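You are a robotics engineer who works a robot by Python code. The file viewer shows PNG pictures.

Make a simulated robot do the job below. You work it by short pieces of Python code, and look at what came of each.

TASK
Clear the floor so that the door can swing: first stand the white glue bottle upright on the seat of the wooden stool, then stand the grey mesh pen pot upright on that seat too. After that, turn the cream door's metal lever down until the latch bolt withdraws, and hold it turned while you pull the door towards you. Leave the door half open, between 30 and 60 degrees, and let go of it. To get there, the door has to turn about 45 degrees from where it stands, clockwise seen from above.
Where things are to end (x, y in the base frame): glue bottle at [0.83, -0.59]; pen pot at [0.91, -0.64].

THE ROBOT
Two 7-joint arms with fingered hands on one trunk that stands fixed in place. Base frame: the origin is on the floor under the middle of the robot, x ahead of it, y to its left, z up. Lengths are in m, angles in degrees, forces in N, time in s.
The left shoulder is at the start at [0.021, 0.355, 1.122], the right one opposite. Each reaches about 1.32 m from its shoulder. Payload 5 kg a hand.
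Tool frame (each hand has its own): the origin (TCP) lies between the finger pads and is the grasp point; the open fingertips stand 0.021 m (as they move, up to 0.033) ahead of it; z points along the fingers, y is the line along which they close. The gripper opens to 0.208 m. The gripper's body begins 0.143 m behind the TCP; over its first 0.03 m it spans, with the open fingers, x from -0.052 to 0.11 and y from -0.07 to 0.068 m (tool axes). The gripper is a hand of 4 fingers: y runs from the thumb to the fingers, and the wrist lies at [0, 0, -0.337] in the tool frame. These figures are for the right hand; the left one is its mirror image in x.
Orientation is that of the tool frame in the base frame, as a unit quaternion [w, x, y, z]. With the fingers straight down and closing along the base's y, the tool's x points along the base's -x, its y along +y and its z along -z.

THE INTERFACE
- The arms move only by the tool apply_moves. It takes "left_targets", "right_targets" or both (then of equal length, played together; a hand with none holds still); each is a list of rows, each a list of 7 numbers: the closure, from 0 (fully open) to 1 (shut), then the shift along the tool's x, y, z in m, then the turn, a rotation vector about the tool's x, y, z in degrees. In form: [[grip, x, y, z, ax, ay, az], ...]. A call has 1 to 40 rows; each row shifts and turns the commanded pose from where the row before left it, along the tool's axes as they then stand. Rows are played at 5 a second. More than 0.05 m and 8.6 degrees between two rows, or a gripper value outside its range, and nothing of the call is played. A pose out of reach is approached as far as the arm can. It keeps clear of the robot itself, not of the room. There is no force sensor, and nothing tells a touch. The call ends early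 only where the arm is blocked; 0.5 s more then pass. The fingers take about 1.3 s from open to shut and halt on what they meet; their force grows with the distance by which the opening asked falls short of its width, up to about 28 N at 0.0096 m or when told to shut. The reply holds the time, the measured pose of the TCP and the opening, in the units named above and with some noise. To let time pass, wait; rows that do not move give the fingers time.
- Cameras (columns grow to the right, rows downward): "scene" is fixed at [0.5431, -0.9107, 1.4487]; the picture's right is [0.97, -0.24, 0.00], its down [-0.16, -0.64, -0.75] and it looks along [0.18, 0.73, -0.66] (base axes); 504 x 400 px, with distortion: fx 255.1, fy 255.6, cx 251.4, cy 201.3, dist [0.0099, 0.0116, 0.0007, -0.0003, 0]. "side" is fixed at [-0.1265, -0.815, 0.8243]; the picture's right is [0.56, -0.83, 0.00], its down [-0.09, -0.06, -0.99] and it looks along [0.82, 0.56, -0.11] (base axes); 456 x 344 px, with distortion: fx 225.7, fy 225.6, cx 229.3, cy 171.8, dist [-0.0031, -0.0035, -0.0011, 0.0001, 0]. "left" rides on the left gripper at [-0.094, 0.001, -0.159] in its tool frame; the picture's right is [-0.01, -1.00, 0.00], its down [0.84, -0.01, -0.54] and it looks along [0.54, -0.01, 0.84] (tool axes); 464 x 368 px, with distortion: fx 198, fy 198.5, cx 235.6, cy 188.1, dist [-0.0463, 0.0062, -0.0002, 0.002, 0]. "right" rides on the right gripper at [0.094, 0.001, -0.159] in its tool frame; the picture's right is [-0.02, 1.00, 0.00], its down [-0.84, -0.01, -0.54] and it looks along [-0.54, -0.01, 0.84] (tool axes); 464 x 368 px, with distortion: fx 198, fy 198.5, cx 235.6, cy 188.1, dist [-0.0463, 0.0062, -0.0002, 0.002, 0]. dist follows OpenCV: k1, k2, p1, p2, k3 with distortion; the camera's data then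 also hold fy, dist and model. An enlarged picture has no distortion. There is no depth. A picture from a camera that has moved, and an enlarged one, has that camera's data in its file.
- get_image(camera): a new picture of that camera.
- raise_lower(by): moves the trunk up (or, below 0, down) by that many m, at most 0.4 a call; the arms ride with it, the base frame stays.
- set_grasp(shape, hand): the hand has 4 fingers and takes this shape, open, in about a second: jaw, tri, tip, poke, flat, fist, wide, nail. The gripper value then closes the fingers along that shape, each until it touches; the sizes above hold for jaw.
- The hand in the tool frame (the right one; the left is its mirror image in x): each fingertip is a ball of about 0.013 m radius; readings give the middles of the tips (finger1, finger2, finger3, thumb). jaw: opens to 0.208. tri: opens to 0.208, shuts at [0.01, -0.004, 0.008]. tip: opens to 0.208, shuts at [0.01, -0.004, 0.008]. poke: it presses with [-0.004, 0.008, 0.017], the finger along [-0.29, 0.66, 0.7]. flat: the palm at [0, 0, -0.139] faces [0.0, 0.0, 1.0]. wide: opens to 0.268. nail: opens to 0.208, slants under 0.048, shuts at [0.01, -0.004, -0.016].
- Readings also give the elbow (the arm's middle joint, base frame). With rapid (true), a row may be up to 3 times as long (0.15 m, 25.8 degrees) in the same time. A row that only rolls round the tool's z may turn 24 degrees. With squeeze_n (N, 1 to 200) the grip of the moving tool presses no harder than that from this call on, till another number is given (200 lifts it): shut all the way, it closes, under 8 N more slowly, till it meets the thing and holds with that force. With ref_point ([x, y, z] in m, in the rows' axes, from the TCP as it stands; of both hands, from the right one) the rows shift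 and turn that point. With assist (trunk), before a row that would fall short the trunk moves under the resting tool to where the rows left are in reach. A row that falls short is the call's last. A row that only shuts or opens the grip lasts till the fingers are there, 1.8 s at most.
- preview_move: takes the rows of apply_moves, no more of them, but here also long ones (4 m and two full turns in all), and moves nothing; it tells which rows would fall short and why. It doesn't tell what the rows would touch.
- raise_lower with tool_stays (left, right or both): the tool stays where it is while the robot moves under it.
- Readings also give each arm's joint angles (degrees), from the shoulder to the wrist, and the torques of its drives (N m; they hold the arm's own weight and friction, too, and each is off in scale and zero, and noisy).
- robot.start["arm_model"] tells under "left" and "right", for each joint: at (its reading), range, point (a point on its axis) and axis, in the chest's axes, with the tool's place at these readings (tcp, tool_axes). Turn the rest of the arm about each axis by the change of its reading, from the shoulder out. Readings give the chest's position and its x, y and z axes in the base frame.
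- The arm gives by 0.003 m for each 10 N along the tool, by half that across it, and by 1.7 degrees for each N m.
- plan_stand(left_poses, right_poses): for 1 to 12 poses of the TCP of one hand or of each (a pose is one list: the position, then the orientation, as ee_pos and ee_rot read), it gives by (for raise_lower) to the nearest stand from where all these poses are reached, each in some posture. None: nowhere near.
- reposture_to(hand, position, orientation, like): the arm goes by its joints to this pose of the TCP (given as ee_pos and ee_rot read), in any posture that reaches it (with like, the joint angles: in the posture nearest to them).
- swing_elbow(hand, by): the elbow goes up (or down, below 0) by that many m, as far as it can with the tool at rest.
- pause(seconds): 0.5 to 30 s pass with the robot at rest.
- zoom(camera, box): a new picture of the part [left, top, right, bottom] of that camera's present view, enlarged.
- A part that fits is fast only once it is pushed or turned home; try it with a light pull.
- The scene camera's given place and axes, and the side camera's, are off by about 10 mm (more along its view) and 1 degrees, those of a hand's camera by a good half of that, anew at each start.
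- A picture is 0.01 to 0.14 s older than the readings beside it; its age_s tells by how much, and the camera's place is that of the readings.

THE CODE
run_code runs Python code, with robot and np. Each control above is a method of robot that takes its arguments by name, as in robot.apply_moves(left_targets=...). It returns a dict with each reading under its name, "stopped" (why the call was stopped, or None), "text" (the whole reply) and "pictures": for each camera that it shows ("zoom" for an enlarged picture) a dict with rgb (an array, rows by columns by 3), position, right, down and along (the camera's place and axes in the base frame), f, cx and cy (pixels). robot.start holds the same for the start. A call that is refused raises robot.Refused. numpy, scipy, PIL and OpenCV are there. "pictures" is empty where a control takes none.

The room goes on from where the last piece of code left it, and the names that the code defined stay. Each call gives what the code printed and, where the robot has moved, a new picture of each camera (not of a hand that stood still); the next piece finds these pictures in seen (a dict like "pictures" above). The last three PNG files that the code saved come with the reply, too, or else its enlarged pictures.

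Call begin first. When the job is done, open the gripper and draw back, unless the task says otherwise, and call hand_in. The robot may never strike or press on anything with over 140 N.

Request:
begin()

```text
The code runs in /workdir/runs/start0.
time: 0.0
left_ee_pos: [0.7593, 0.1743, 1.1981]
left_ee_rot: [-0.001, 0.111, 0.994, 0.0]
left_opening: 0.2078
left_shape: jaw
left_fingertips: [[-0.0294, 0.1169, 0.0081], [0.029, 0.1171, 0.0082], [0.029, -0.117, 0.0086], [-0.0285, -0.1171, 0.0081]]
left_joint angles: [116.8, 19.2, -84.9, 65.6, -71.7, 112.3, -51.7]
left_joint torques: [82.05, 1.61, 27.4, -6.47, -0.02, 0.18, -0.43]
left_elbow: [0.46, 0.4872, 1.3452]
right_ee_pos: [0.4866, -0.2992, 1.1812]
right_ee_rot: [0.0, 0.11, 0.994, 0.0]
right_opening: 0.2079
right_shape: jaw
right_fingertips: [[0.0285, 0.1157, 0.0095], [-0.0295, 0.1161, 0.0093], [-0.0286, -0.1162, 0.0086], [0.0292, -0.1168, 0.0074]]
right_joint angles: [130.8, 47.4, -90.3, 111.6, -52.5, 106.3, 172.5]
right_joint torques: [41.88, -13.39, 25.68, -11.33, -0.02, 0.06, 0.02]
right_elbow: [0.3019, -0.7065, 1.3641]
trunk travel left (down, up): [-0.5, 0.121]
chest position: [0.0015, -0.0007, 1.1217]
chest axes: [[1.0, 0.0, -0.0048], [0.0, 1.0, 0.0], [0.0048, 0.0, 1.0]]
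at 0 s; pictures: scene, right, left, side
```

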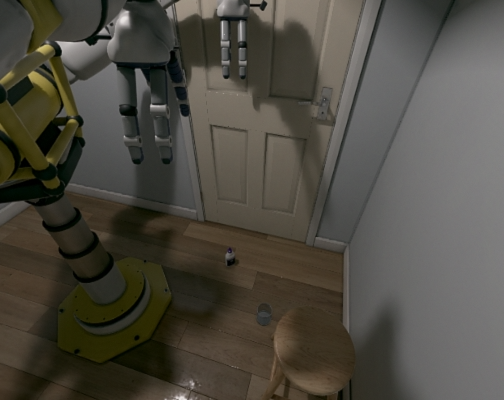

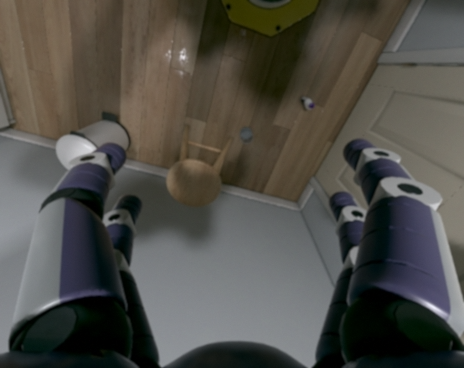

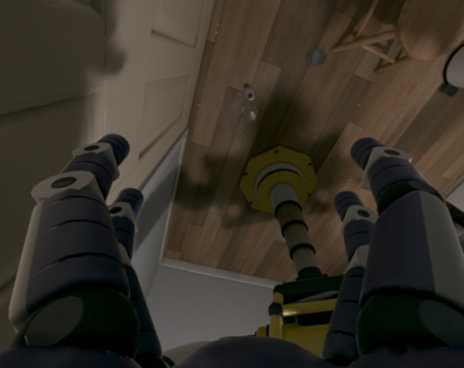

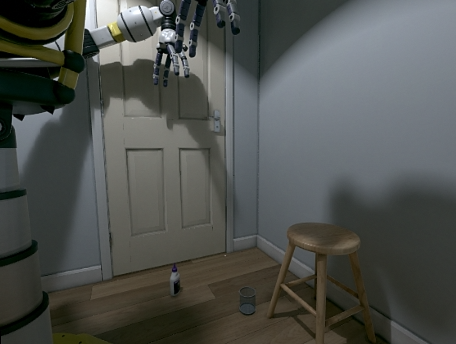

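```python
import pprint
s=robot.start
print(s.keys())
pprint.pprint(s['arm_model'])
for k,v in s['pictures'].items():
    print(k,{a:(b if a!='rgb' else b.shape) for a,b in v.items()})
z1=robot.zoom(camera='side',box=[140,240,280,344])
z2=robot.zoom(camera='side',box=[180,90,260,150])
z3=robot.zoom(camera='scene',box=[290,70,360,140])
```

```text
dict_keys(['stopped', 'text', 'time', 'left_ee_pos', 'left_ee_rot', 'left_opening', 'left_shape', 'left_fingertips', 'left_joint angles', 'left_joint torques', 'left_elbow', 'right_ee_pos', 'right_ee_rot', 'right_opening', 'right_shape', 'right_fingertips', 'right_joint angles', 'right_joint torques', 'right_elbow', 'trunk travel left (down, up)', 'chest position', 'chest axes', 'pictures', 'arm_model'])
{'left': {'at': [116.75, 19.24, -84.85, 65.59, -71.74, 112.34, -51.68],
          'axis': [[0.0, -1.0, 0.0],
                   [-0.4501, 0.0, 0.893],
                   [-0.8431, -0.3295, -0.425],
                   [0.4747, -0.0847, -0.876],
                   [-0.5785, 0.7201, -0.3831],
                   [0.7786, 0.6275, 0.0037],
                   [-0.005, 0.0003, 1.0]],
          'point': [[0.02, 0.2686, 0.0],
                    [0.02, 0.3553, 0.0],
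                    [0.1489, 0.4057, 0.065],
                    [0.4591, 0.4883, 0.2251],
                    [0.5708, 0.4055, 0.2936],
                    [0.7559, 0.1751, 0.4162],
                    [0.7561, 0.1751, 0.3612]],
          'range': [[-66.0, 170.0],
                    [-23.0, 147.0],
                    [-147.0, 147.0],
                    [2.0, 144.0],
                    [-164.0, 164.0],
                    [-115.0, 115.0],
                    [-172.0, 172.0]],
          'slides': [False, False, False, False, False, False, False],
          'tcp': [0.7575, 0.1751, 0.079],
          'tool_axes': [[-0.9751, 0.2218, -0.0049],
                        [0.2218, 0.9751, 0.0008],
                        [0.005, -0.0003, -1.0]]},
 'right': {'at': [130.83, 47.43, -90.28, 111.56, -52.54, 106.26, 172.46],
           'axis': [[0.0, -1.0, 0.0],
                    [0.6539, 0.0, -0.7566],
                    [0.5118, -0.7365, 0.4423],
                    [-0.6511, 0.0033, 0.759],
                    [0.3332, 0.8997, 0.2819],
                    [-0.9373, 0.3484, -0.0042],
                    [0.0046, 0.0003, -1.0]],
           'point': [[0.02, -0.2686, 0.0],
                     [0.02, -0.3553, 0.0],
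                     [0.0983, -0.4679, 0.0676],
                     [0.3017, -0.7055, 0.2431],
                     [0.3772, -0.5863, 0.3074],
                     [0.4838, -0.2985, 0.3975],
                     [0.484, -0.2985, 0.3425]],
           'range': [[-66.0, 170.0],
                     [-23.0, 147.0],
                     [-147.0, 147.0],
                     [2.0, 144.0],
                     [-164.0, 164.0],
                     [-115.0, 115.0],
                     [-172.0, 172.0]],
           'slides': [False, False, False, False, False, False, False],
           'tcp': [0.4853, -0.2984, 0.0604],
           'tool_axes': [[-0.9749, 0.2224, -0.0044],
                         [0.2224, 0.975, 0.0013],
                         [0.0046, 0.0003, -1.0]]}}
scene {'position': array([ 0.5431, -0.9107,  1.4487]), 'right': array([ 0.9697, -0.2445,  0.    ]), 'down': array([-0.1623, -0.6438, -0.7478]), 'along': array([ 0.1828,  0.7251, -0.6639]), 'f': 255.1, 'cx': 251.4, 'cy': 201.3, 'fy': 255.6, 'dist': array([ 0.0099,  0.0116,  0.0007, -0.0003,  0.    ]), 'model': 'radial', 'age_s': 0.11, 'rgb': (400, 504, 3)}
right {'position': array([ 0.3942, -0.2752,  1.3396]), 'right': array([0.2358, 0.9718, 0.0018]), 'down': array([ 0.8174, -0.1993,  0.5404]), 'along': array([ 0.5256, -0.1259, -0.8414]), 'f': 198.0, 'cx': 235.6, 'cy': 188.1, 'fy': 198.5, 'dist': array([-0.0463,  0.0062, -0.0002,  0.002 ,  0.    ]), 'model': 'radial', 'age_s': 0.118, 'rgb': (368, 464, 3)}
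left {'position': array([0.852 , 0.1558, 1.356 ]), 'right': array([-2.082e-01, -9.781e-01, -5.000e-04]), 'down': array([-0.8242,  0.1751,  0.5385]), 'along': array([-0.5266,  0.1125, -0.8427]), 'f': 198.0, 'cx': 235.6, 'cy': 188.1, 'fy': 198.5, 'dist': array([-0.0463,  0.0062, -0.0002,  0.002 ,  0.    ]), 'model': 'radial', 'age_s': 0.116, 'rgb': (368, 464, 3)}
side {'position': array([-0.1265, -0.815 ,  0.8243]), 'right': array([ 0.5604, -0.8282,  0.    ]), 'down': array([-0.089 , -0.0602, -0.9942]), 'along': array([ 0.8234,  0.5572, -0.1075]), 'f': 225.7, 'cx': 229.3, 'cy': 171.8, 'fy': 225.6, 'dist': array([-0.0031, -0.0035, -0.0011,  0.0001,  0.    ]), 'model': 'radial', 'age_s': 0.102, 'rgb': (344, 456, 3)}
at 0 s; pictures: 002_zoom.png, 003_zoom.png, 004_zoom.png
```

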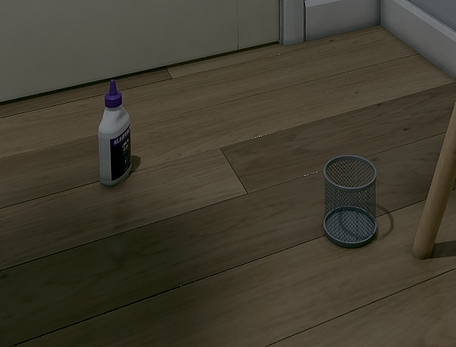

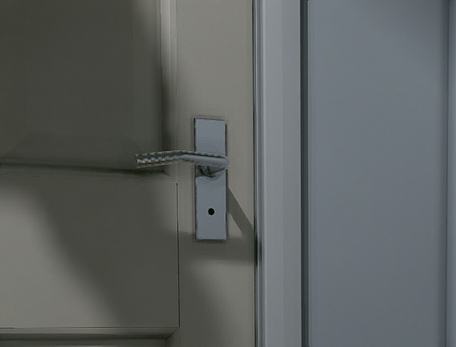

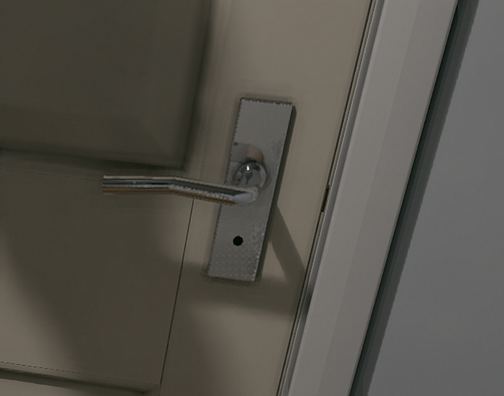

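```python
import cv2
from scipy.spatial.transform import Rotation as Rot
from PIL import Image, ImageDraw
np.set_printoptions(precision=4,suppress=True)
def ray(p,u,v):
    fy=p.get('fy',p['f'])
    d=p.get('dist',None)
    if d is not None:
        K=np.array([[p['f'],0,p['cx']],[0,fy,p['cy']],[0,0,1.]])
        x,y=cv2.undistortPoints(np.array([[[u,v]]],float),K,np.array(d,float))[0,0]
    else:
        x,y=(u-p['cx'])/p['f'],(v-p['cy'])/fy
    r=np.array(p['right'])*x+np.array(p['down'])*y+np.array(p['along'])
    return np.array(p['position'],float),r/np.linalg.norm(r)
def proj(p,X):
    X=np.atleast_2d(np.array(X,float))-np.array(p['position'])
    c=np.stack([X@p['right'],X@p['down'],X@p['along']],1)
    fy=p.get('fy',p['f'])
    K=np.array([[p['f'],0,p['cx']],[0,fy,p['cy']],[0,0,1.]])
    d=p.get('dist',None)
    d=np.zeros(5) if d is None else np.array(d,float)
    return cv2.projectPoints(c,np.zeros(3),np.zeros(3),K,d)[0][:,0]
def onz(p,u,v,z=0):
    o,r=ray(p,u,v); return o+r*(z-o[2])/r[2]
def tri(*obs):
    A=np.zeros((3,3));b=np.zeros(3);L=[]
    for p,u,v in obs:
        o,r=ray(p,u,v);M=np.eye(3)-np.outer(r,r);A+=M;b+=M@o;L.append((o,M))
    X=np.linalg.solve(A,b)
    return X,[round(float(np.linalg.norm(M@(X-o))),4) for o,M in L]
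S=s['pictures']
Z1=z1['pictures']['zoom'];Z2=z2['pictures']['zoom'];Z3=z3['pictures']['zoom']
print({a:(b if a!='rgb' else b.shape) for a,b in Z1.items()})
print('bottle base',onz(Z1,115,181),onz(S['scene'],230,264),onz(S['left'],247,87),onz(S['right'],304,101))
print('pot base',onz(Z1,350,231),onz(S['scene'],264,320))
print('lever tip',tri((Z2,137,160),(Z3,103,184)))
print('lever elbow',tri((Z2,222,162),(Z3,245,197)))
print('keyhole',tri((Z2,211,211),(Z3,238,241)))
print('door bl',onz(S['side'],113,277),onz(S['scene'],206,221))
print('door br',onz(S['side'],227,252),onz(S['scene'],306,243))
print('stool',tri((S['side'],324,236),(S['scene'],314,347),(S['right'],193,183)))
z4=robot.zoom(camera='scene',box=[200,230,300,340])
z5=robot.zoom(camera='scene',box=[250,290,370,400])
z6=robot.zoom(camera='side',box=[250,200,400,344])
```

```text
{'position': array([-0.1265, -0.815 ,  0.8243]), 'right': array([ 0.5604, -0.8282,  0.    ]), 'down': array([-0.089 , -0.0602, -0.9942]), 'along': array([ 0.8234,  0.5572, -0.1075]), 'f': 730.9, 'cx': 291.0, 'cy': -218.3, 'age_s': 0.102, 'rgb': (347, 456, 3)}
bottle base [0.6841 0.1019 0.    ] [ 0.6488  0.0947 -0.    ] [0.714  0.1145 0.    ] [0.6975 0.0991 0.    ]
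pot base [ 0.8071 -0.295   0.    ] [ 0.7662 -0.3152  0.    ]
lever tip (array([1.0333, 0.1665, 1.0157]), [0.0037, 0.0037])
lever elbow (array([1.1286, 0.1132, 1.0182]), [0.0063, 0.0063])
keyhole (array([1.1514, 0.1485, 0.9653]), [0.0049, 0.0049])
door bl [0.5808 0.5615 0.    ] [0.5388 0.533  0.    ]
door br [ 1.2773  0.157  -0.    ] [1.2137 0.1363 0.    ]
stool (array([ 0.8569, -0.6279,  0.4481]), [0.0056, 0.0129, 0.0127])
at 0 s; pictures: 005_zoom.png, 006_zoom.png, 007_zoom.png
```

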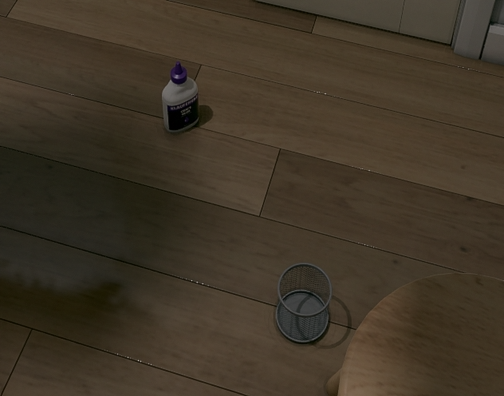

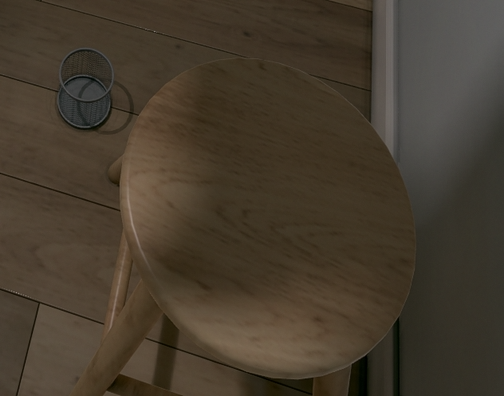

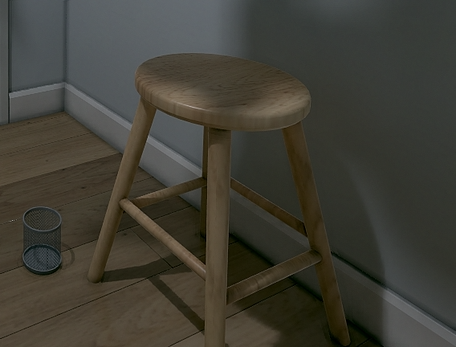

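```python
AM=s['arm_model']
def fk(hand,q,chest=None,axes=None):
    m=AM[hand];R=np.eye(3);t=np.zeros(3);pts=[]
    for i in range(7):
        a=np.array(m['axis'][i]);a=a/np.linalg.norm(a);p=np.array(m['point'][i])
        pts.append(R@p+t)
        Ri=Rot.from_rotvec(a*np.radians(q[i]-m['at'][i])).as_matrix()
        t=R@(p-Ri@p)+t;R=R@Ri
    tcp=R@np.array(m['tcp'])+t;T=R@np.array(m['tool_axes']).T
    pts=np.array(pts)
    if chest is not None:
        C=np.eye(3) if axes is None else np.array(axes).T
        tcp=C@tcp+chest;T=C@T;pts=pts@C.T+chest
    return tcp,T,pts
def q2R(q): return Rot.from_quat([q[1],q[2],q[3],q[0]]).as_matrix()
def R2q(R):
    q=Rot.from_matrix(R).as_quat();return [float(q[3]),float(q[0]),float(q[1]),float(q[2])]
for h in('left','right'):
    t,T,p=fk(h,s[h+'_joint angles'],np.array(s['chest position']),s['chest axes']);print(t,'\n',T,'\n',p)
    print('zero',fk(h,np.zeros(7)))
r=robot.preview_move(left_targets=[[0,0.3,0,0,0,0,0]])
print(r)
Rd=np.diag([-1,1,-1.])
r=robot.plan_stand(right_poses=[[0.69,0.1,0.07]+R2q(Rd),[0.79,-0.3,0.07]+R2q(Rd),[0.83,-0.59,0.6]+R2q(Rd)])
print(r)
```

```text
[0.7592 0.1738 1.1973] 
 [[-0.9749  0.2228  0.0007]
 [ 0.2228  0.9749 -0.0001]
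 [-0.0007  0.     -1.    ]] 
 [[0.0215 0.2679 1.1216]
 [0.0215 0.3546 1.1216]
 [0.1507 0.4049 1.1861]
 [0.4616 0.4873 1.345 ]
 [0.5735 0.4043 1.4129]
 [0.7591 0.1737 1.5345]
 [0.759  0.1737 1.4795]]
zero (array([ 0.0202,  0.3553, -1.3173]), array([[ 0.0001,  1.    , -0.0001],
       [ 1.    , -0.0002, -0.0001],
       [-0.    , -0.0001, -1.    ]]), array([[ 0.02  ,  0.2686,  0.    ],
       [ 0.02  ,  0.3553,  0.    ],
       [ 0.02  ,  0.3553, -0.1529],
       [ 0.0572,  0.3553, -0.5097],
       [ 0.0201,  0.3553, -0.6602],
       [ 0.0201,  0.3553, -0.9801],
       [ 0.0201,  0.3553, -1.0351]]))
[ 0.4866 -0.2991  1.1792] 
 [[-0.975   0.2221 -0.0019]
 [ 0.2221  0.9751 -0.0011]
 [ 0.0016 -0.0015 -1.    ]] 
 [[ 0.0215 -0.2693  1.1216]
 [ 0.0215 -0.356   1.1216]
 [ 0.1002 -0.4685  1.1888]
 [ 0.3046 -0.706   1.3633]
 [ 0.3804 -0.5867  1.4271]
 [ 0.4873 -0.2987  1.5163]
 [ 0.4871 -0.2988  1.4613]]
zero (array([ 0.0201, -0.3554, -1.3171]), array([[ 0.    ,  1.    ,  0.0001],
       [ 1.    ,  0.    , -0.    ],
       [-0.    ,  0.0001, -1.    ]]), array([[ 0.02  , -0.2686,  0.    ],
       [ 0.02  , -0.3553,  0.    ],
       [ 0.02  , -0.3553, -0.1529],
       [ 0.0571, -0.3553, -0.5096],
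       [ 0.0199, -0.3553, -0.6601],
       [ 0.02  , -0.3553, -0.98  ],
       [ 0.02  , -0.3554, -1.035 ]]))
{'stopped': None, 'text': 'every row is in reach\nleft fingertips at the last pose, as now bent (base frame): [[0.521, 0.349, 1.19], [0.464, 0.362, 1.19], [0.412, 0.134, 1.19], [0.469, 0.121, 1.19]]', 'every row is in reach': '', 'left fingertips at the last pose, as now bent (base frame)': [[0.521, 0.349, 1.19], [0.464, 0.362, 1.19], [0.412, 0.134, 1.19], [0.469, 0.121, 1.19]], 'pictures': {}}
{'stopped': None, 'text': 'by: -0.5', 'by': -0.5, 'pictures': {}}
at 0 s; pictures: scene, side
```

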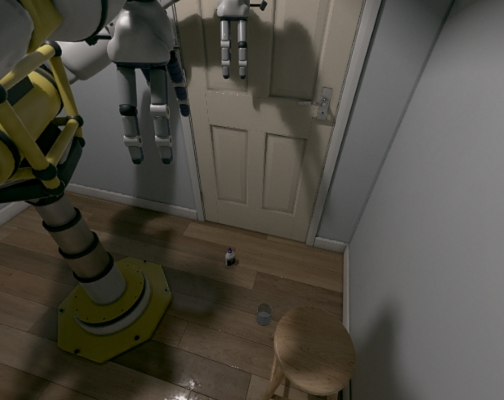

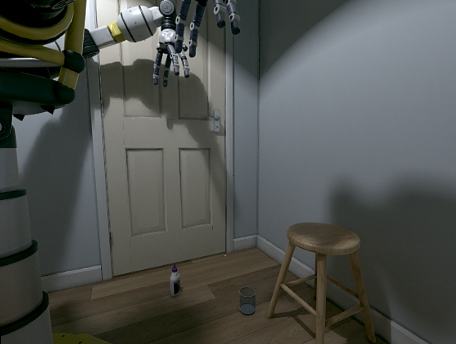

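```python
st=dict(s)
def upd(r):
    global st
    for k,v in r.items():
        if k not in('pictures','text'): st[k]=v
    return r
def show(h=None):
    for hh in ([h] if h else ['left','right']):
        R=q2R(st[hh+'_ee_rot'])
        print(hh,'pos',st[hh+'_ee_pos'],'z',R[:,2].round(3),'y',R[:,1].round(3),'open',st[hh+'_opening'],'\n   q',st[hh+'_joint angles'],'elbow',st[hh+'_elbow'],'\n   tau',st[hh+'_joint torques'])
    print('chest',st['chest position'],'t',st['time'],'stopped',st['stopped'])
r=upd(robot.swing_elbow(hand='left',by=0.12))
print(r['text'])
```

```text
time: 1.7
left_ee_pos: [0.7594, 0.1748, 1.1976]
left_ee_rot: [-0.002, 0.111, 0.994, 0.0]
left_opening: 0.2079
left_shape: jaw
left_fingertips: [[-0.0294, 0.1169, 0.0081], [0.029, 0.1171, 0.0082], [0.029, -0.117, 0.0086], [-0.0285, -0.1171, 0.0081]]
left_joint angles: [134.6, 15.5, -119.3, 65.4, -46.0, 96.4, -61.8]
left_joint torques: [77.32, 1.55, 21.13, -20.45, 0.4, 0.06, -0.04]
left_elbow: [0.3918, 0.4603, 1.4579]
right_ee_pos: [0.4868, -0.2988, 1.1811]
right_ee_rot: [0.0, 0.11, 0.994, 0.0]
right_opening: 0.2079
right_shape: jaw
right_fingertips: [[0.0285, 0.1157, 0.0095], [-0.0295, 0.1161, 0.0093], [-0.0286, -0.1162, 0.0086], [0.0292, -0.1168, 0.0074]]
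right_joint angles: [130.9, 47.4, -90.2, 111.5, -52.5, 106.3, 172.4]
right_joint torques: [42.54, -13.52, 25.95, -13.09, -0.1, 0.09, 0.12]
right_elbow: [0.3048, -0.7059, 1.3633]
trunk travel left (down, up): [-0.5, 0.121]
chest position: [0.001, 0.0007, 1.1222]
chest axes: [[1.0, 0.0001, -0.0051], [-0.0001, 1.0, -0.0002], [0.0051, 0.0002, 1.0]]
at 2 s; pictures: scene, side
```

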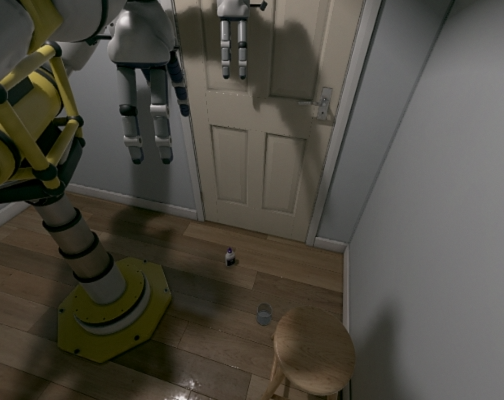

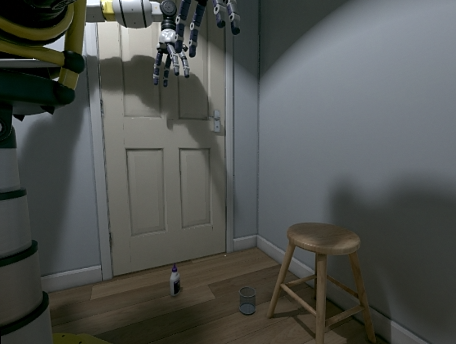

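```python
grip={'left':0.0,'right':0.0}
def pose(h): return np.array(st[h+'_ee_pos'],float),q2R(st[h+'_ee_rot'])
def rows_between(p0,R0,p1,R1,g,step=0.03,astep=6,nmin=1,smooth=False):
    rv=Rot.from_matrix(R0.T@R1).as_rotvec()
    n=int(max(nmin,np.ceil(np.linalg.norm(p1-p0)/step),np.ceil(np.degrees(np.linalg.norm(rv))/astep)))
    ts=np.linspace(0,1,n+1)
    if smooth:
        w=np.array([0.3,0.65]+[1]*max(n-1,1)+[0.65,0.3]);ts=np.r_[0,np.cumsum(w)/w.sum()]
    rows=[]
    for a,b in zip(ts[:-1],ts[1:]):
        Ra=R0@Rot.from_rotvec(rv*a).as_matrix()
        d=Ra.T@(p1-p0)*(b-a)
        rows.append([float(g)]+[float(x) for x in d]+[float(x) for x in np.degrees(rv*(b-a))])
    return rows
PICS=[]
def keep(r,tag=''):
    for k,p in r['pictures'].items():
        p['cam']=k;p['tag']=tag
        if k in('left','right'): p['pose']=pose(k)
        PICS.append(p)
def move(h,p1,R1=None,g=None,step=0.03,astep=6,smooth=True,preview=True,start=None,**kw):
    p0,R0=pose(h) if start is None else start
    p1=np.array(p1,float);R1=R0 if R1 is None else R1
    if g is not None: grip[h]=g
    rows=rows_between(p0,R0,p1,R1,grip[h],step,astep,smooth=smooth)
    for i in range(0,len(rows),40):
        ch=rows[i:i+40]
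        if preview:
            pv=robot.preview_move(**{h+'_targets':ch})
            if 'every row is in reach' not in pv['text']:
                print('PREVIEW',pv['text']);return None
        r=upd(robot.apply_moves(**{h+'_targets':ch},**kw))
        if r['stopped']: print('STOPPED',r['stopped']);break
    keep(r)
    return r
HINGE=np.array([0.57,0.55,0]);DN=np.array([-0.5,-0.866,0])
def wall(X): return float((np.array(X)-HINGE)@DN)
for p in ([0.68,0.18,1.15],[0.60,0.19,1.10],[0.52,0.20,1.05]):
    r=move('left',p)
    show('left');print('wall',wall(st['left_elbow']))
    if r is None or wall(st['left_elbow'])<0.14: break
```

```text
left pos [0.6791, 0.1792, 1.1522] z [ 0.004  0.002 -1.   ] y [0.221 0.975 0.002] open 0.2079 
   q [138.9, 22.7, -120.0, 85.1, -46.0, 88.7, -53.0] elbow [0.3518, 0.5252, 1.4726] 
   tau [68.07, 1.37, 27.32, -24.16, -0.14, -0.09, 0.07]
chest [0.0023, -0.0003, 1.1241] t 3.6 stopped None
wall 0.13057680000000002
at 4 s; pictures: scene, left, side
```

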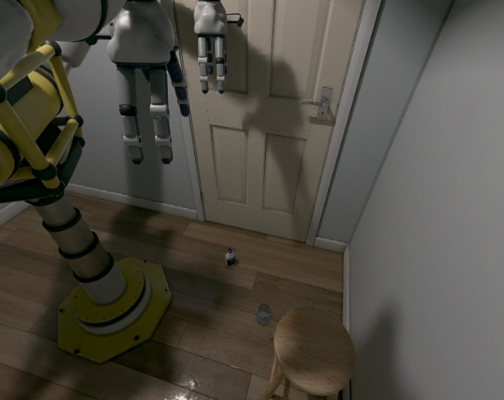

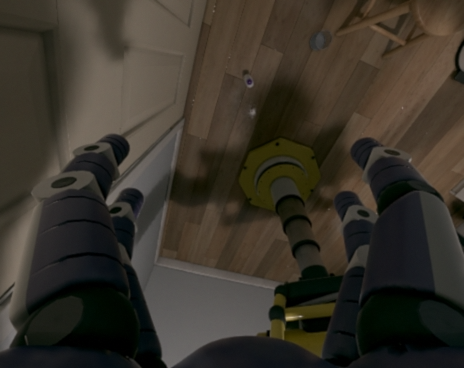

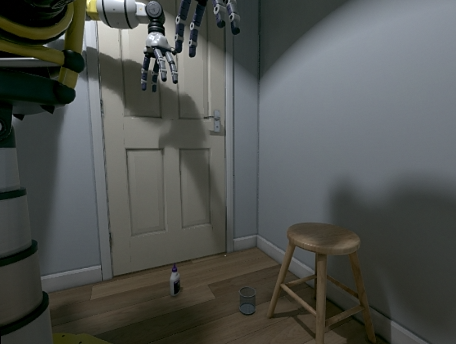

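```python
r=upd(robot.swing_elbow(hand='left',by=0.07));show('left');print('wall',wall(st['left_elbow']))
for p in ([0.61,0.19,1.07],[0.54,0.20,0.99],[0.48,0.22,0.92]):
    if wall(st['left_elbow'])<0.17: break
    r=move('left',p)
    show('left');print('wall',wall(st['left_elbow']))
    if r is None: break
```

```text
left pos [0.6812, 0.1802, 1.1511] z [-0.002 -0.002 -1.   ] y [ 0.223  0.975 -0.002] open 0.2079 
   q [150.6, 12.9, -141.2, 84.8, -27.8, 79.2, -66.0] elbow [0.2955, 0.4474, 1.5405] 
   tau [66.0, 5.35, 18.8, -26.0, 0.29, -0.11, -0.22]
chest [0.0026, -0.0, 1.1237] t 4.9 stopped None
wall 0.2261016
left pos [0.6099, 0.191, 1.0685] z [ 0.004  0.004 -1.   ] y [0.223 0.975 0.004] open 0.2079 
   q [142.1, 27.4, -124.6, 102.5, -47.0, 78.2, -46.6] elbow [0.3282, 0.5651, 1.4787] 
   tau [63.57, -0.25, 24.3, -19.91, 0.26, 0.51, 0.0]
chest [0.0024, -0.0003, 1.1236] t 6.8 stopped None
wall 0.10782339999999997
at 7 s; pictures: scene, left, side
```

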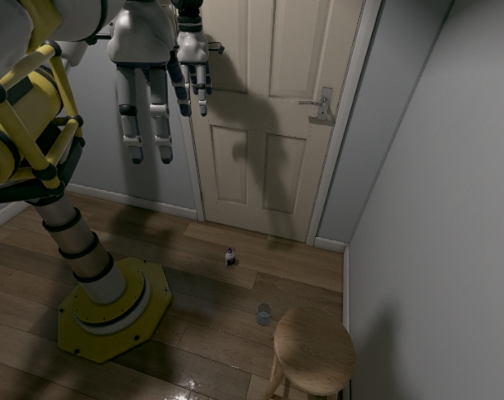

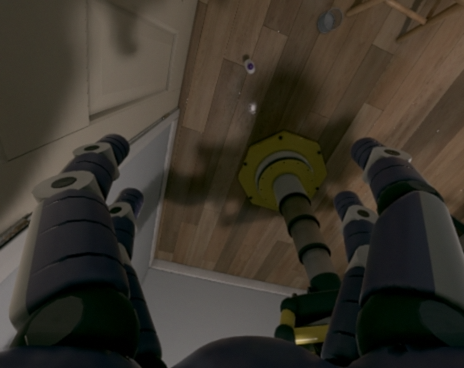

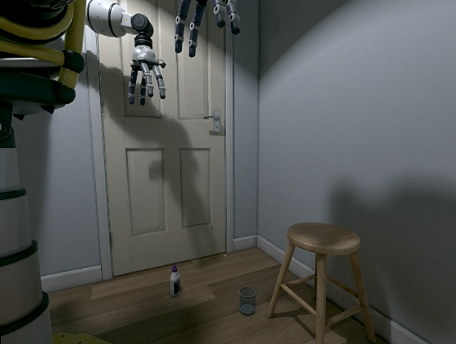

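```python
from scipy.optimize import least_squares
show('right')
def chest(): return np.array(st['chest position'],float)
def ik(h,p,R,q0,ch=None,w=0.002,elb=None,we=0.05):
    ch=chest() if ch is None else np.array(ch,float)
    rg=np.array(AM[h]['range']);q0=np.clip(np.array(q0,float),rg[:,0]+1.01,rg[:,1]-1.01)
    def f(q):
        t,T,P=fk(h,q,ch)
        e=np.r_[(t-p)*10,Rot.from_matrix(R.T@T).as_rotvec()*3,w*np.radians(q-q0)]
        if elb is not None: e=np.r_[e,we*(P[3]-elb)]
        return e
    o=least_squares(f,q0,bounds=(rg[:,0]+1,rg[:,1]-1))
    t,T,P=fk(h,o.x,ch)
    return o.x,np.linalg.norm(t-p),np.degrees(np.linalg.norm(Rot.from_matrix(R.T@T).as_rotvec())),P
p0,R0=pose('left');ql=np.array(st['left_joint angles'])
for p in ([0.42,0.22,0.82],[0.40,0.27,0.80],[0.40,0.27,0.72],[0.42,0.25,0.9]):
    q,e,ea,P=ik('left',np.array(p),R0,ql,elb=np.array([0.25,0.42,1.55]))
    print(p,q.round(0),round(e,4),round(ea,2),P[3],wall(P[3]))
    print([round(wall(fk('left',ql+(q-ql)*t,chest())[2][3]),3) for t in np.linspace(0,1,6)])
    print([fk('left',ql+(q-ql)*t,chest())[0].round(2) for t in np.linspace(0,1,6)])
```

```text
right pos [0.4866, -0.2991, 1.1812] z [ 0.  0. -1.] y [0.219 0.976 0.   ] open 0.2079 
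   q [130.8, 47.4, -90.3, 111.6, -52.6, 106.3, 172.5] elbow [0.3053, -0.7055, 1.3666] 
   tau [42.19, -13.71, 25.42, -13.07, -0.08, 0.12, 0.17]
chest [0.0024, -0.0003, 1.1236] t 6.8 stopped None
[0.42, 0.22, 0.82] [ 147.   20. -146.  138.  -61.   39.  -26.] 0.0 0.0 [0.3138 0.509  1.5142] 0.16362182440228135
[0.111, 0.122, 0.132, 0.142, 0.153, 0.164]
[array([0.61, 0.19, 1.07]), array([0.59, 0.19, 1.01]), array([0.56, 0.19, 0.96]), array([0.53, 0.2 , 0.9 ]), array([0.48, 0.21, 0.86]), array([0.42, 0.22, 0.82])]
[0.4, 0.27, 0.8] [ 143.   31. -146.  143.  -74.   45.  -21.] 0.0 0.0 [0.3161 0.6014 1.4615] 0.08246063354602326
[0.111, 0.106, 0.1, 0.094, 0.088, 0.082]
[array([0.61, 0.19, 1.07]), array([0.59, 0.21, 1.01]), array([0.57, 0.23, 0.94]), array([0.53, 0.25, 0.89]), array([0.47, 0.26, 0.84]), array([0.4 , 0.27, 0.8 ])]
[0.4, 0.27, 0.72] [ 131.   31. -146.  142.  -91.   45.   -9.] 0.0 0.0 [0.3812 0.6014 1.3914] 0.04986427811647708
[0.111, 0.098, 0.085, 0.073, 0.061, 0.05]
[array([0.61, 0.19, 1.07]), array([0.61, 0.22, 0.98]), array([0.58, 0.25, 0.9 ]), array([0.54, 0.26, 0.83]), array([0.48, 0.27, 0.77]), array([0.4 , 0.27, 0.72])]
[0.42, 0.25, 0.9] [ 156.   27. -146.  138.  -50.   48.  -38.] 0.0 0.0 [0.2378 0.5658 1.5363] 0.152372696628752
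[0.111, 0.119, 0.127, 0.135, 0.144, 0.152]
[array([0.61, 0.19, 1.07]), array([0.58, 0.2 , 1.03]), array([0.55, 0.21, 1.  ]), array([0.51, 0.22, 0.96]), array([0.47, 0.24, 0.93]), array([0.42, 0.25, 0.9 ])]
at 7 s; pictures: none, as the robot has not moved
```

```python
p=np.array([0.43,0.20,0.90])
q,e,ea,P=ik('left',p,R0,ql,elb=np.array([0.27,0.45,1.55]))
q[2]=max(q[2],-143)
q,e,ea,P=ik('left',p,R0,q)
print(q,e,ea,P[3],wall(P[3]))
r=upd(robot.reposture_to(hand='left',position=list(p),orientation=R2q(R0),like=[float(x) for x in q]))
print(r['stopped']);show();print('wall',wall(st['left_elbow']))
```

```text
[ 156.9976   16.7414 -145.6052  134.3973  -41.2732   42.3217  -41.5412] 3.88156909117995e-09 4.870807495990329e-07 [0.2437 0.4817 1.5665] 0.22228573387164693
None
left pos [0.4296, 0.2005, 0.9004] z [ 0.011  0.009 -1.   ] y [0.219 0.976 0.011] open 0.2079 
   q [141.6, 32.1, -127.9, 134.3, -60.4, 60.1, -23.1] elbow [0.3175, 0.6022, 1.4557] 
   tau [50.83, -2.24, 22.83, -11.95, -0.05, 0.48, 0.32]
right pos [0.4865, -0.2991, 1.1812] z [ 0.  0. -1.] y [0.219 0.976 0.   ] open 0.2079 
   q [130.8, 47.4, -90.3, 111.6, -52.5, 106.3, 172.5] elbow [0.3053, -0.7055, 1.3666] 
   tau [43.02, -14.56, 26.07, -12.98, -0.25, 0.04, 0.13]
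chest [0.0024, -0.0003, 1.1236] t 8.9 stopped None
wall 0.08104480000000006
at 9 s; pictures: scene, left, side
```

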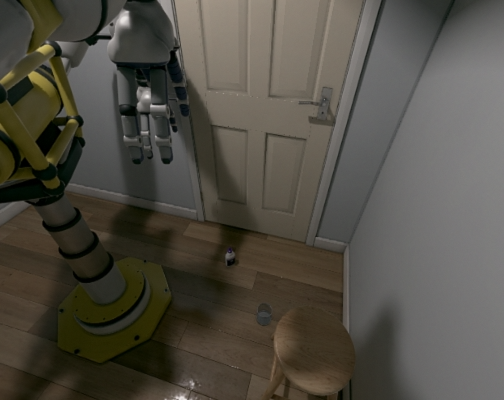

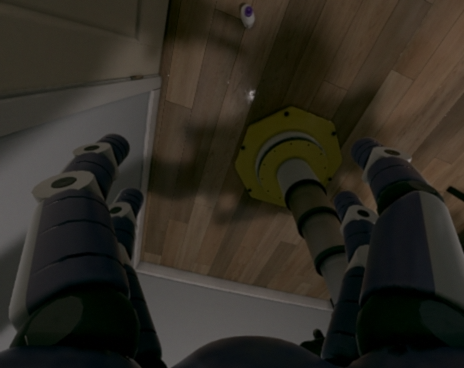

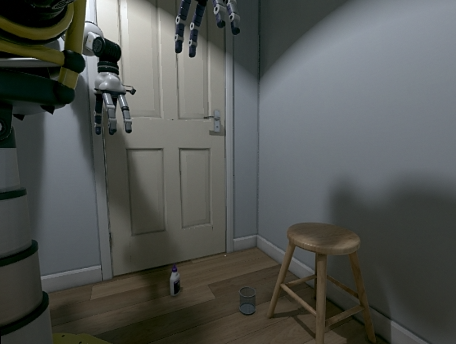

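```python
r=upd(robot.swing_elbow(hand='left',by=0.10));show('left');print('wall',wall(st['left_elbow']))
L=robot.get_image(camera='left');upd(L);keep(L)
print(L.keys())
Lp=L['pictures']['left']
for uv in [(160,78),(150,150),(143,220),(140,262)]: print(onz(Lp,*uv))
```

```text
left pos [0.4301, 0.2003, 0.9001] z [ 0.002  0.002 -1.   ] y [0.219 0.976 0.002] open 0.2079 
   q [155.4, 19.1, -143.5, 134.1, -44.5, 44.7, -38.4] elbow [0.2521, 0.5009, 1.5534] 
   tau [45.71, 0.99, 15.89, -16.67, 0.1, 0.28, 0.15]
chest [0.0026, -0.0001, 1.1239] t 10.3 stopped None
wall 0.2014706
dict_keys(['stopped', 'text', 'taken', 'pictures'])
[0.5429 0.5501 0.    ]
[0.2137 0.7511 0.    ]
[-0.2685  1.0327  0.    ]
[-0.7044  1.2808  0.    ]
at 10 s; pictures: scene, side
```

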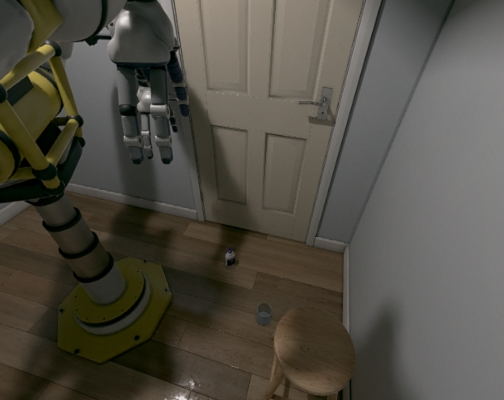

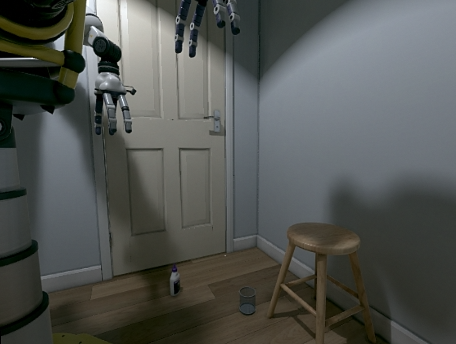

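```python
def snap(cams=('right',),tag=''):
    out={}
    for c in cams:
        r=robot.get_image(camera=c);keep(r,tag);out[c]=r['pictures'][c]
    return out
def save(p,name,scale=2,gain=1.0,marks=None):
    im=np.clip(255*(p['rgb']/255.)**(1/gain),0,255).astype(np.uint8)
    im=Image.fromarray(im).resize((int(im.shape[1]*scale),int(im.shape[0]*scale)),Image.BICUBIC)
    if marks is not None:
        d=ImageDraw.Draw(im)
        for u,v in proj(p,marks):
            u,v=(u+0.5)*scale-0.5,(v+0.5)*scale-0.5
            d.line([u-4,v,u+4,v],fill=(255,0,0));d.line([u,v-4,u,v+4],fill=(255,0,0))
    im.save(name)
A0=snap()['right']
r=upd(robot.raise_lower(by=-0.15));show();print('wall',wall(st['left_elbow']))
A1=snap()['right']
```

```text
left pos [0.4309, 0.2003, 0.7922] z [ 0.007  0.007 -1.   ] y [0.221 0.975 0.009] open 0.2079 
   q [141.2, 32.6, -126.9, 135.1, -62.1, 60.6, -21.4] elbow [0.3306, 0.6055, 1.3461] 
   tau [47.9, -0.4, 22.76, -14.56, -0.21, -0.3, 0.08]
right pos [0.4878, -0.298, 1.0706] z [-0.002  0.    -1.   ] y [ 0.219  0.976 -0.   ] open 0.2079 
   q [132.9, 47.9, -91.9, 112.9, -52.4, 104.9, 172.4] elbow [0.302, -0.7051, 1.2664] 
   tau [41.32, -12.89, 25.47, -13.39, 0.05, 0.01, 0.06]
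chest [0.0054, 0.0001, 1.0214] t 12.3 stopped the arm was blocked; the commanded pose is now the measured one
wall 0.07163699999999998
at 12 s; pictures: scene, right, left, side
```

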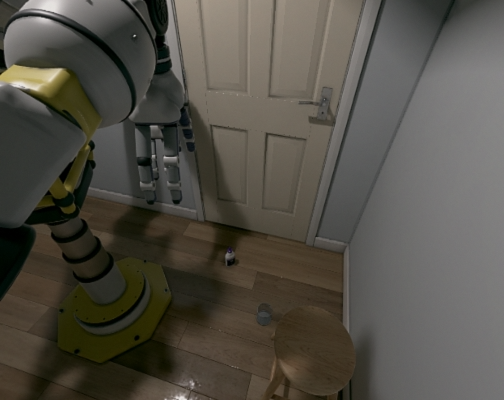

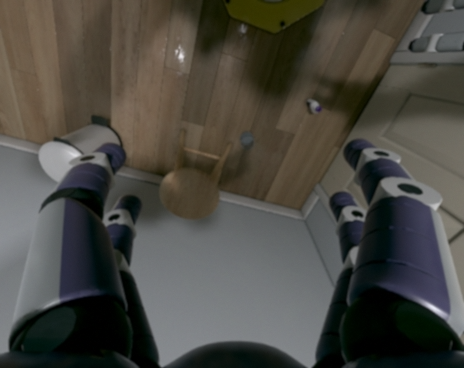

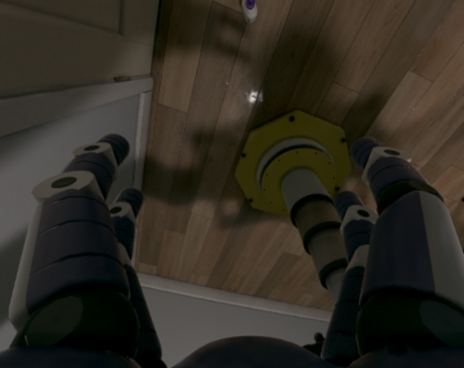

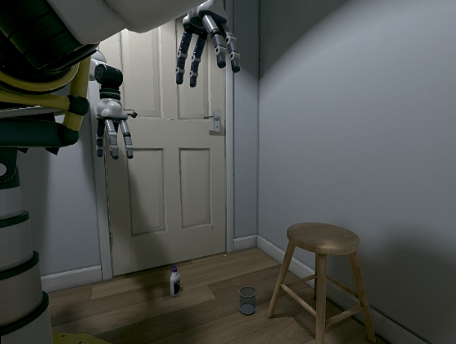

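```python
r=upd(robot.swing_elbow(hand='left',by=0.07));show('left');print('wall',wall(st['left_elbow']))
def circle(h,W,ch=None,n=72):
    ch=chest() if ch is None else np.array(ch,float)
    Sh=ch+np.array([0.02,0.3553*(1 if h=='left' else -1),0]);a=np.array(W)-Sh;d=np.linalg.norm(a);a/=d
    l1,l2=0.511,0.472
    x=(l1*l1-l2*l2+d*d)/(2*d);rr=np.sqrt(max(l1*l1-x*x,0))
    up=np.array([0,0,1.])-a*a[2];up/=np.linalg.norm(up);o=np.cross(up,a)*(1 if h=='left' else -1)
    th=np.linspace(0,2*np.pi,n,endpoint=False)
    return d,Sh+a*x+rr*(np.outer(np.cos(th),up)+np.outer(np.sin(th),o))
zc=chest()[2]
for W in ([0.43,0.2,0.11],[0.5,0.1,0.11],[0.58,0.05,0.13],[0.68,0.0,0.16],[0.77,-0.02,0.2],[0.72,0.0,0.42],[0.58,0.08,0.62],[0.40,0.2,0.79]):
    d,C=circle('left',np.array(W)+[0,0,zc]);w=(C-HINGE)@DN
    print(W,round(d,2),'swivel 0,30,45,60,90:',w[[0,6,9,12,18]].round(2),'min',w.min().round(3))
```

```text
left pos [0.4301, 0.199, 0.7915] z [ 0.005  0.006 -1.   ] y [0.221 0.975 0.006] open 0.2079 
   q [149.9, 26.0, -136.3, 135.0, -54.7, 51.4, -28.4] elbow [0.2955, 0.5536, 1.4047] 
   tau [46.88, -4.16, 16.68, -14.4, -0.12, -0.03, -0.27]
chest [0.0069, -0.0005, 1.0206] t 13.3 stopped None
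wall 0.13413240000000004
[0.43, 0.2, 0.11] 0.45 swivel 0,30,45,60,90: [ 0.42  0.2   0.11  0.04 -0.03] min -0.031
[0.5, 0.1, 0.11] 0.55 swivel 0,30,45,60,90: [0.43 0.23 0.15 0.08 0.02] min 0.025
[0.58, 0.05, 0.13] 0.64 swivel 0,30,45,60,90: [0.44 0.25 0.17 0.11 0.06] min 0.063
[0.68, 0.0, 0.16] 0.76 swivel 0,30,45,60,90: [0.43 0.28 0.21 0.16 0.12] min 0.119
[0.77, -0.02, 0.2] 0.86 swivel 0,30,45,60,90: [0.42 0.3  0.25 0.21 0.17] min 0.175
[0.72, 0.0, 0.42] 0.88 swivel 0,30,45,60,90: [0.43 0.32 0.27 0.24 0.21] min 0.206
[0.58, 0.08, 0.62] 0.88 swivel 0,30,45,60,90: [0.43 0.32 0.27 0.23 0.2 ] min 0.197
[0.4, 0.2, 0.79] 0.89 swivel 0,30,45,60,90: [0.44 0.33 0.28 0.24 0.2 ] min 0.202
at 13 s; pictures: scene, side
```

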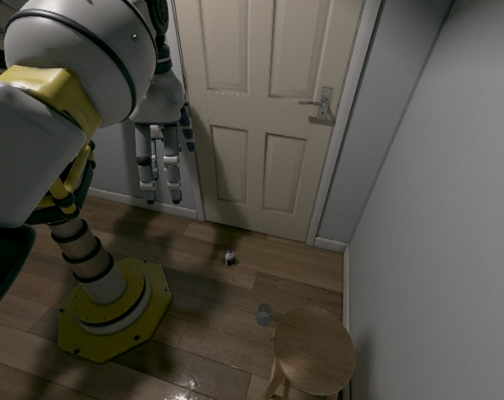

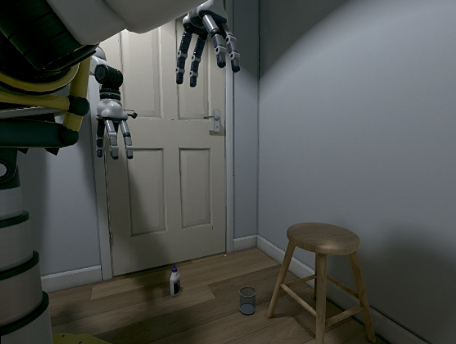

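```python
r=upd(robot.swing_elbow(hand='left',by=0.04));print('wall',wall(st['left_elbow']))
for p in ([0.48,0.10,0.84],[0.58,0.05,0.87],[0.68,0.01,0.88],[0.77,-0.01,0.90]):
    r=move('left',p,step=0.04,smooth=False)
    show('left');print('wall',wall(st['left_elbow']))
    if r is None or r['stopped'] or wall(st['left_elbow'])<0.115: break
```

```text
wall 0.1873292
left pos [0.4821, 0.1001, 0.8408] z [ 0.002  0.016 -1.   ] y [0.223 0.975 0.016] open 0.2079 
   q [143.4, 19.0, -124.6, 121.2, -49.6, 60.5, -27.4] elbow [0.3499, 0.495, 1.3931] 
   tau [55.72, 2.79, 21.42, -16.53, 0.24, 0.43, 0.1]
chest [0.0069, 0.0007, 1.0199] t 15.4 stopped None
wall 0.15768000000000001
left pos [0.5767, 0.05, 0.8681] z [-0.005  0.011 -1.   ] y [0.223 0.975 0.009] open 0.2079 
   q [137.9, 13.3, -123.1, 104.4, -46.8, 66.9, -35.0] elbow [0.388, 0.4409, 1.3705] 
   tau [62.29, 7.47, 22.82, -22.66, 0.18, 0.48, -0.16]
chest [0.0067, -0.0, 1.0217] t 16.4 stopped None
wall 0.1854806
left pos [0.6811, 0.0135, 0.8827] z [-0.007  0.009 -1.   ] y [0.223 0.975 0.007] open 0.2079 
   q [131.3, 7.7, -122.3, 86.0, -46.5, 73.6, -43.0] elbow [0.4317, 0.3906, 1.3313] 
   tau [72.76, 9.78, 23.02, -20.21, 0.1, 0.49, -0.34]
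chest [0.0068, -0.0, 1.0222] t 17.4 stopped None
wall 0.20719040000000002
left pos [0.7693, -0.0091, 0.8994] z [ 0.003  0.008 -1.   ] y [0.223 0.975 0.008] open 0.2079 
   q [126.5, 1.5, -122.7, 67.8, -45.6, 79.8, -51.3] elbow [0.4576, 0.3404, 1.2975] 
   tau [81.72, 11.82, 22.41, -23.13, -0.2, 0.41, -0.04]
chest [0.0064, -0.0003, 1.0207] t 18.5 stopped None
wall 0.23771360000000002
at 19 s; pictures: scene, left, side
```

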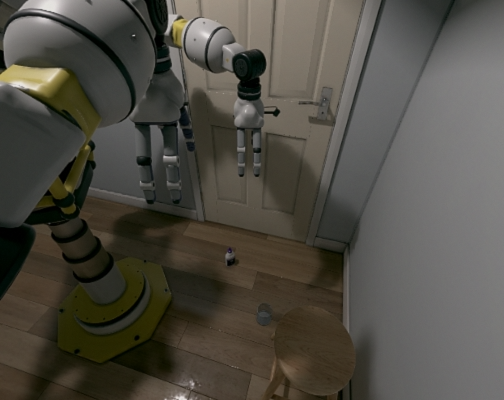

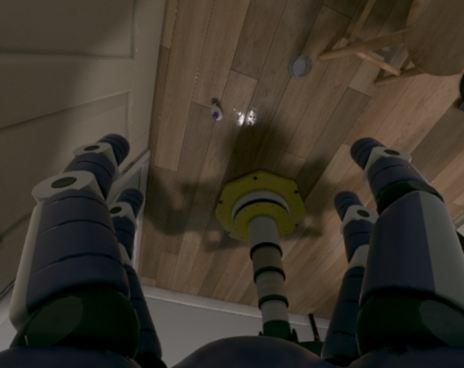

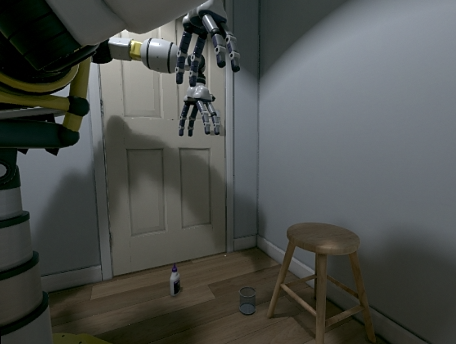

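```python
ZS=[]
def zoom(cam,box,tag=''):
    r=robot.zoom(camera=cam,box=[int(round(b)) for b in box]);p=r['pictures']['zoom'];p['cam']=cam;p['tag']=tag
    if cam in('left','right'): p['pose']=pose(cam)
    ZS.append(p);return p
def zoomat(cam,X,half=40,tag=''):
    p=robot.get_image(camera=cam)['pictures'][cam]
    H,W=p['rgb'].shape[:2]
    u,v=proj(p,X)[0];hv=half*H/W
    u=np.clip(u,half,W-half);v=np.clip(v,hv,H-hv)
    return zoom(cam,[u-half,v-hv,u+half,v+hv],tag)
zoom('left',[160,20,340,163],'floor');zoom('right',[170,20,360,171],'floor')
r=upd(robot.raise_lower(by=-0.2));show();print('wall',wall(st['left_elbow']))
if not r['stopped']:
    zoom('left',[160,10,360,169],'floor');zoom('right',[170,20,380,187],'floor')
    r=upd(robot.raise_lower(by=-0.2));show();print('wall',wall(st['left_elbow']))
    print(st['trunk travel left (down, up)'])
```

```text
left pos [0.7688, -0.0115, 0.7033] z [ 0.009  0.005 -1.   ] y [0.217 0.976 0.007] open 0.2079 
   q [120.8, 9.0, -94.6, 74.7, -70.5, 94.3, -37.0] elbow [0.543, 0.3983, 0.9957] 
   tau [81.56, 4.53, 30.07, -8.23, 0.11, -0.22, 0.0]
right pos [0.4876, -0.2978, 0.8714] z [ 0.     0.002 -1.   ] y [0.223 0.975 0.002] open 0.2079 
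   q [149.7, 48.9, -98.2, 116.5, -47.7, 101.7, 172.5] elbow [0.3006, -0.7137, 1.0862] 
   tau [35.41, -14.61, 24.8, -14.86, -0.28, -0.2, 0.14]
chest [0.0444, -0.0003, 0.8203] t 21.5 stopped None
wall 0.1448722
left pos [0.7695, -0.0116, 0.5013] z [ 0.003  0.01  -1.   ] y [0.219 0.976 0.01 ] open 0.2079 
   q [127.7, 11.2, -76.9, 86.5, -81.6, 105.8, -25.2] elbow [0.633, 0.4186, 0.7072] 
   tau [83.62, 3.94, 34.47, -2.76, 0.16, 0.22, -0.32]
right pos [0.5202, -0.2978, 0.6201] z [-0.123 -0.004 -0.992] y [ 0.219  0.975 -0.031] open 0.2079 
   q [169.1, 49.8, -104.9, 121.1, -43.1, 98.2, 172.6] elbow [0.3669, -0.7172, 0.8873] 
   tau [38.94, -16.64, 25.68, -13.77, 0.78, 0.37, 0.13]
chest [0.1187, 0.0003, 0.6241] t 24.6 stopped None
wall 0.08229239999999999
[0.0, 0.621]
at 25 s; pictures: scene, right, left, side, 042_zoom.png, 044_zoom.png, 045_zoom.png
```

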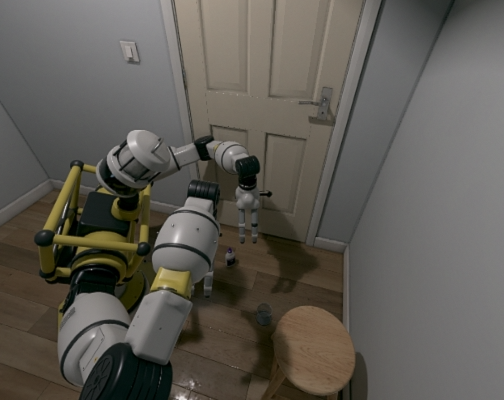

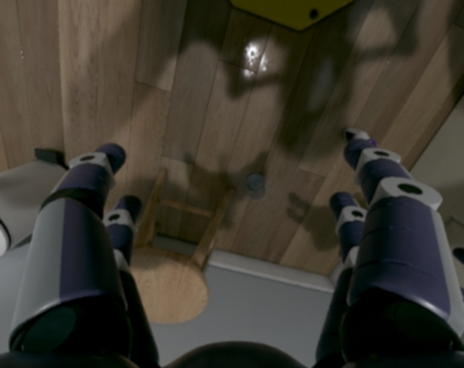

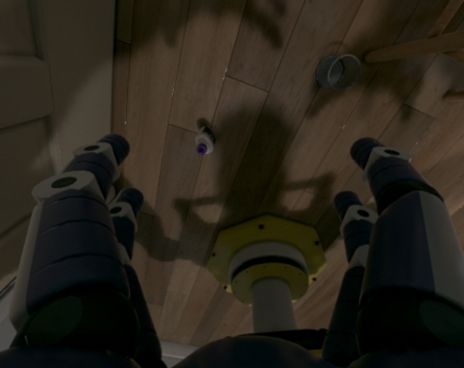

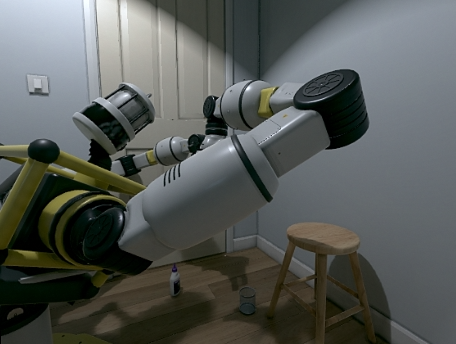

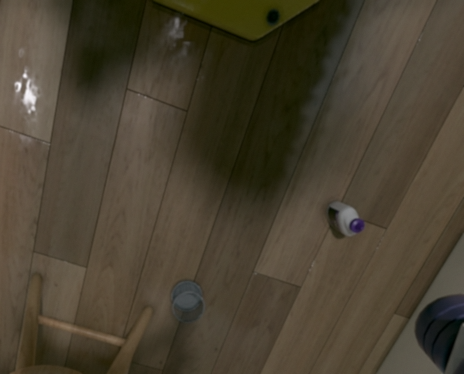

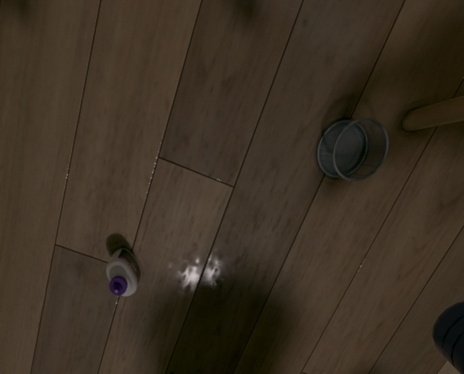

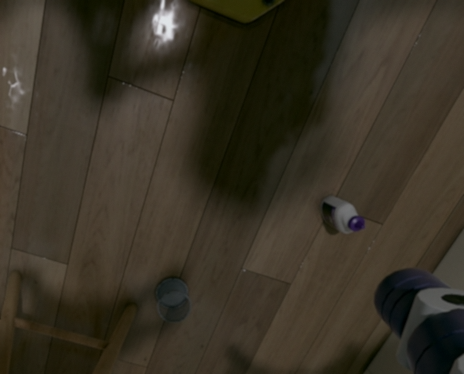

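```python
print(st['chest axes'])
r=upd(robot.swing_elbow(hand='left',by=0.15));show();print('wall',wall(st['left_elbow']))
print('switch',tri((S['scene'],130,51),(S['side'],38,85)))
W1=zoom('scene',[105,30,155,70]);W2=zoom('side',[15,67,61,102])
```

```text
[[0.8834, -0.0001, -0.4686], [0.0002, 1.0, 0.0001], [0.4686, -0.0002, 0.8834]]
left pos [0.7691, -0.0115, 0.5029] z [ 0.005  0.009 -1.   ] y [0.221 0.975 0.01 ] open 0.2079 
   q [146.1, 11.6, -100.9, 86.4, -62.8, 87.7, -31.2] elbow [0.5868, 0.4225, 0.8407] 
   tau [75.82, 5.4, 29.68, -11.67, 0.0, -0.27, -0.1]
right pos [0.5206, -0.2973, 0.622] z [-0.126  0.    -0.992] y [ 0.221  0.975 -0.028] open 0.2079 
   q [169.2, 49.9, -104.5, 120.9, -42.8, 98.4, 172.6] elbow [0.368, -0.7217, 0.8836] 
   tau [35.96, -17.25, 24.29, -14.76, 0.6, 0.36, 0.15]
chest [0.1193, -0.0015, 0.6226] t 26.4 stopped None
wall 0.10201500000000004
switch (array([0.3115, 0.6766, 1.1479]), [0.0048, 0.0048])
at 26 s; pictures: scene, side, 049_zoom.png, 050_zoom.png
```

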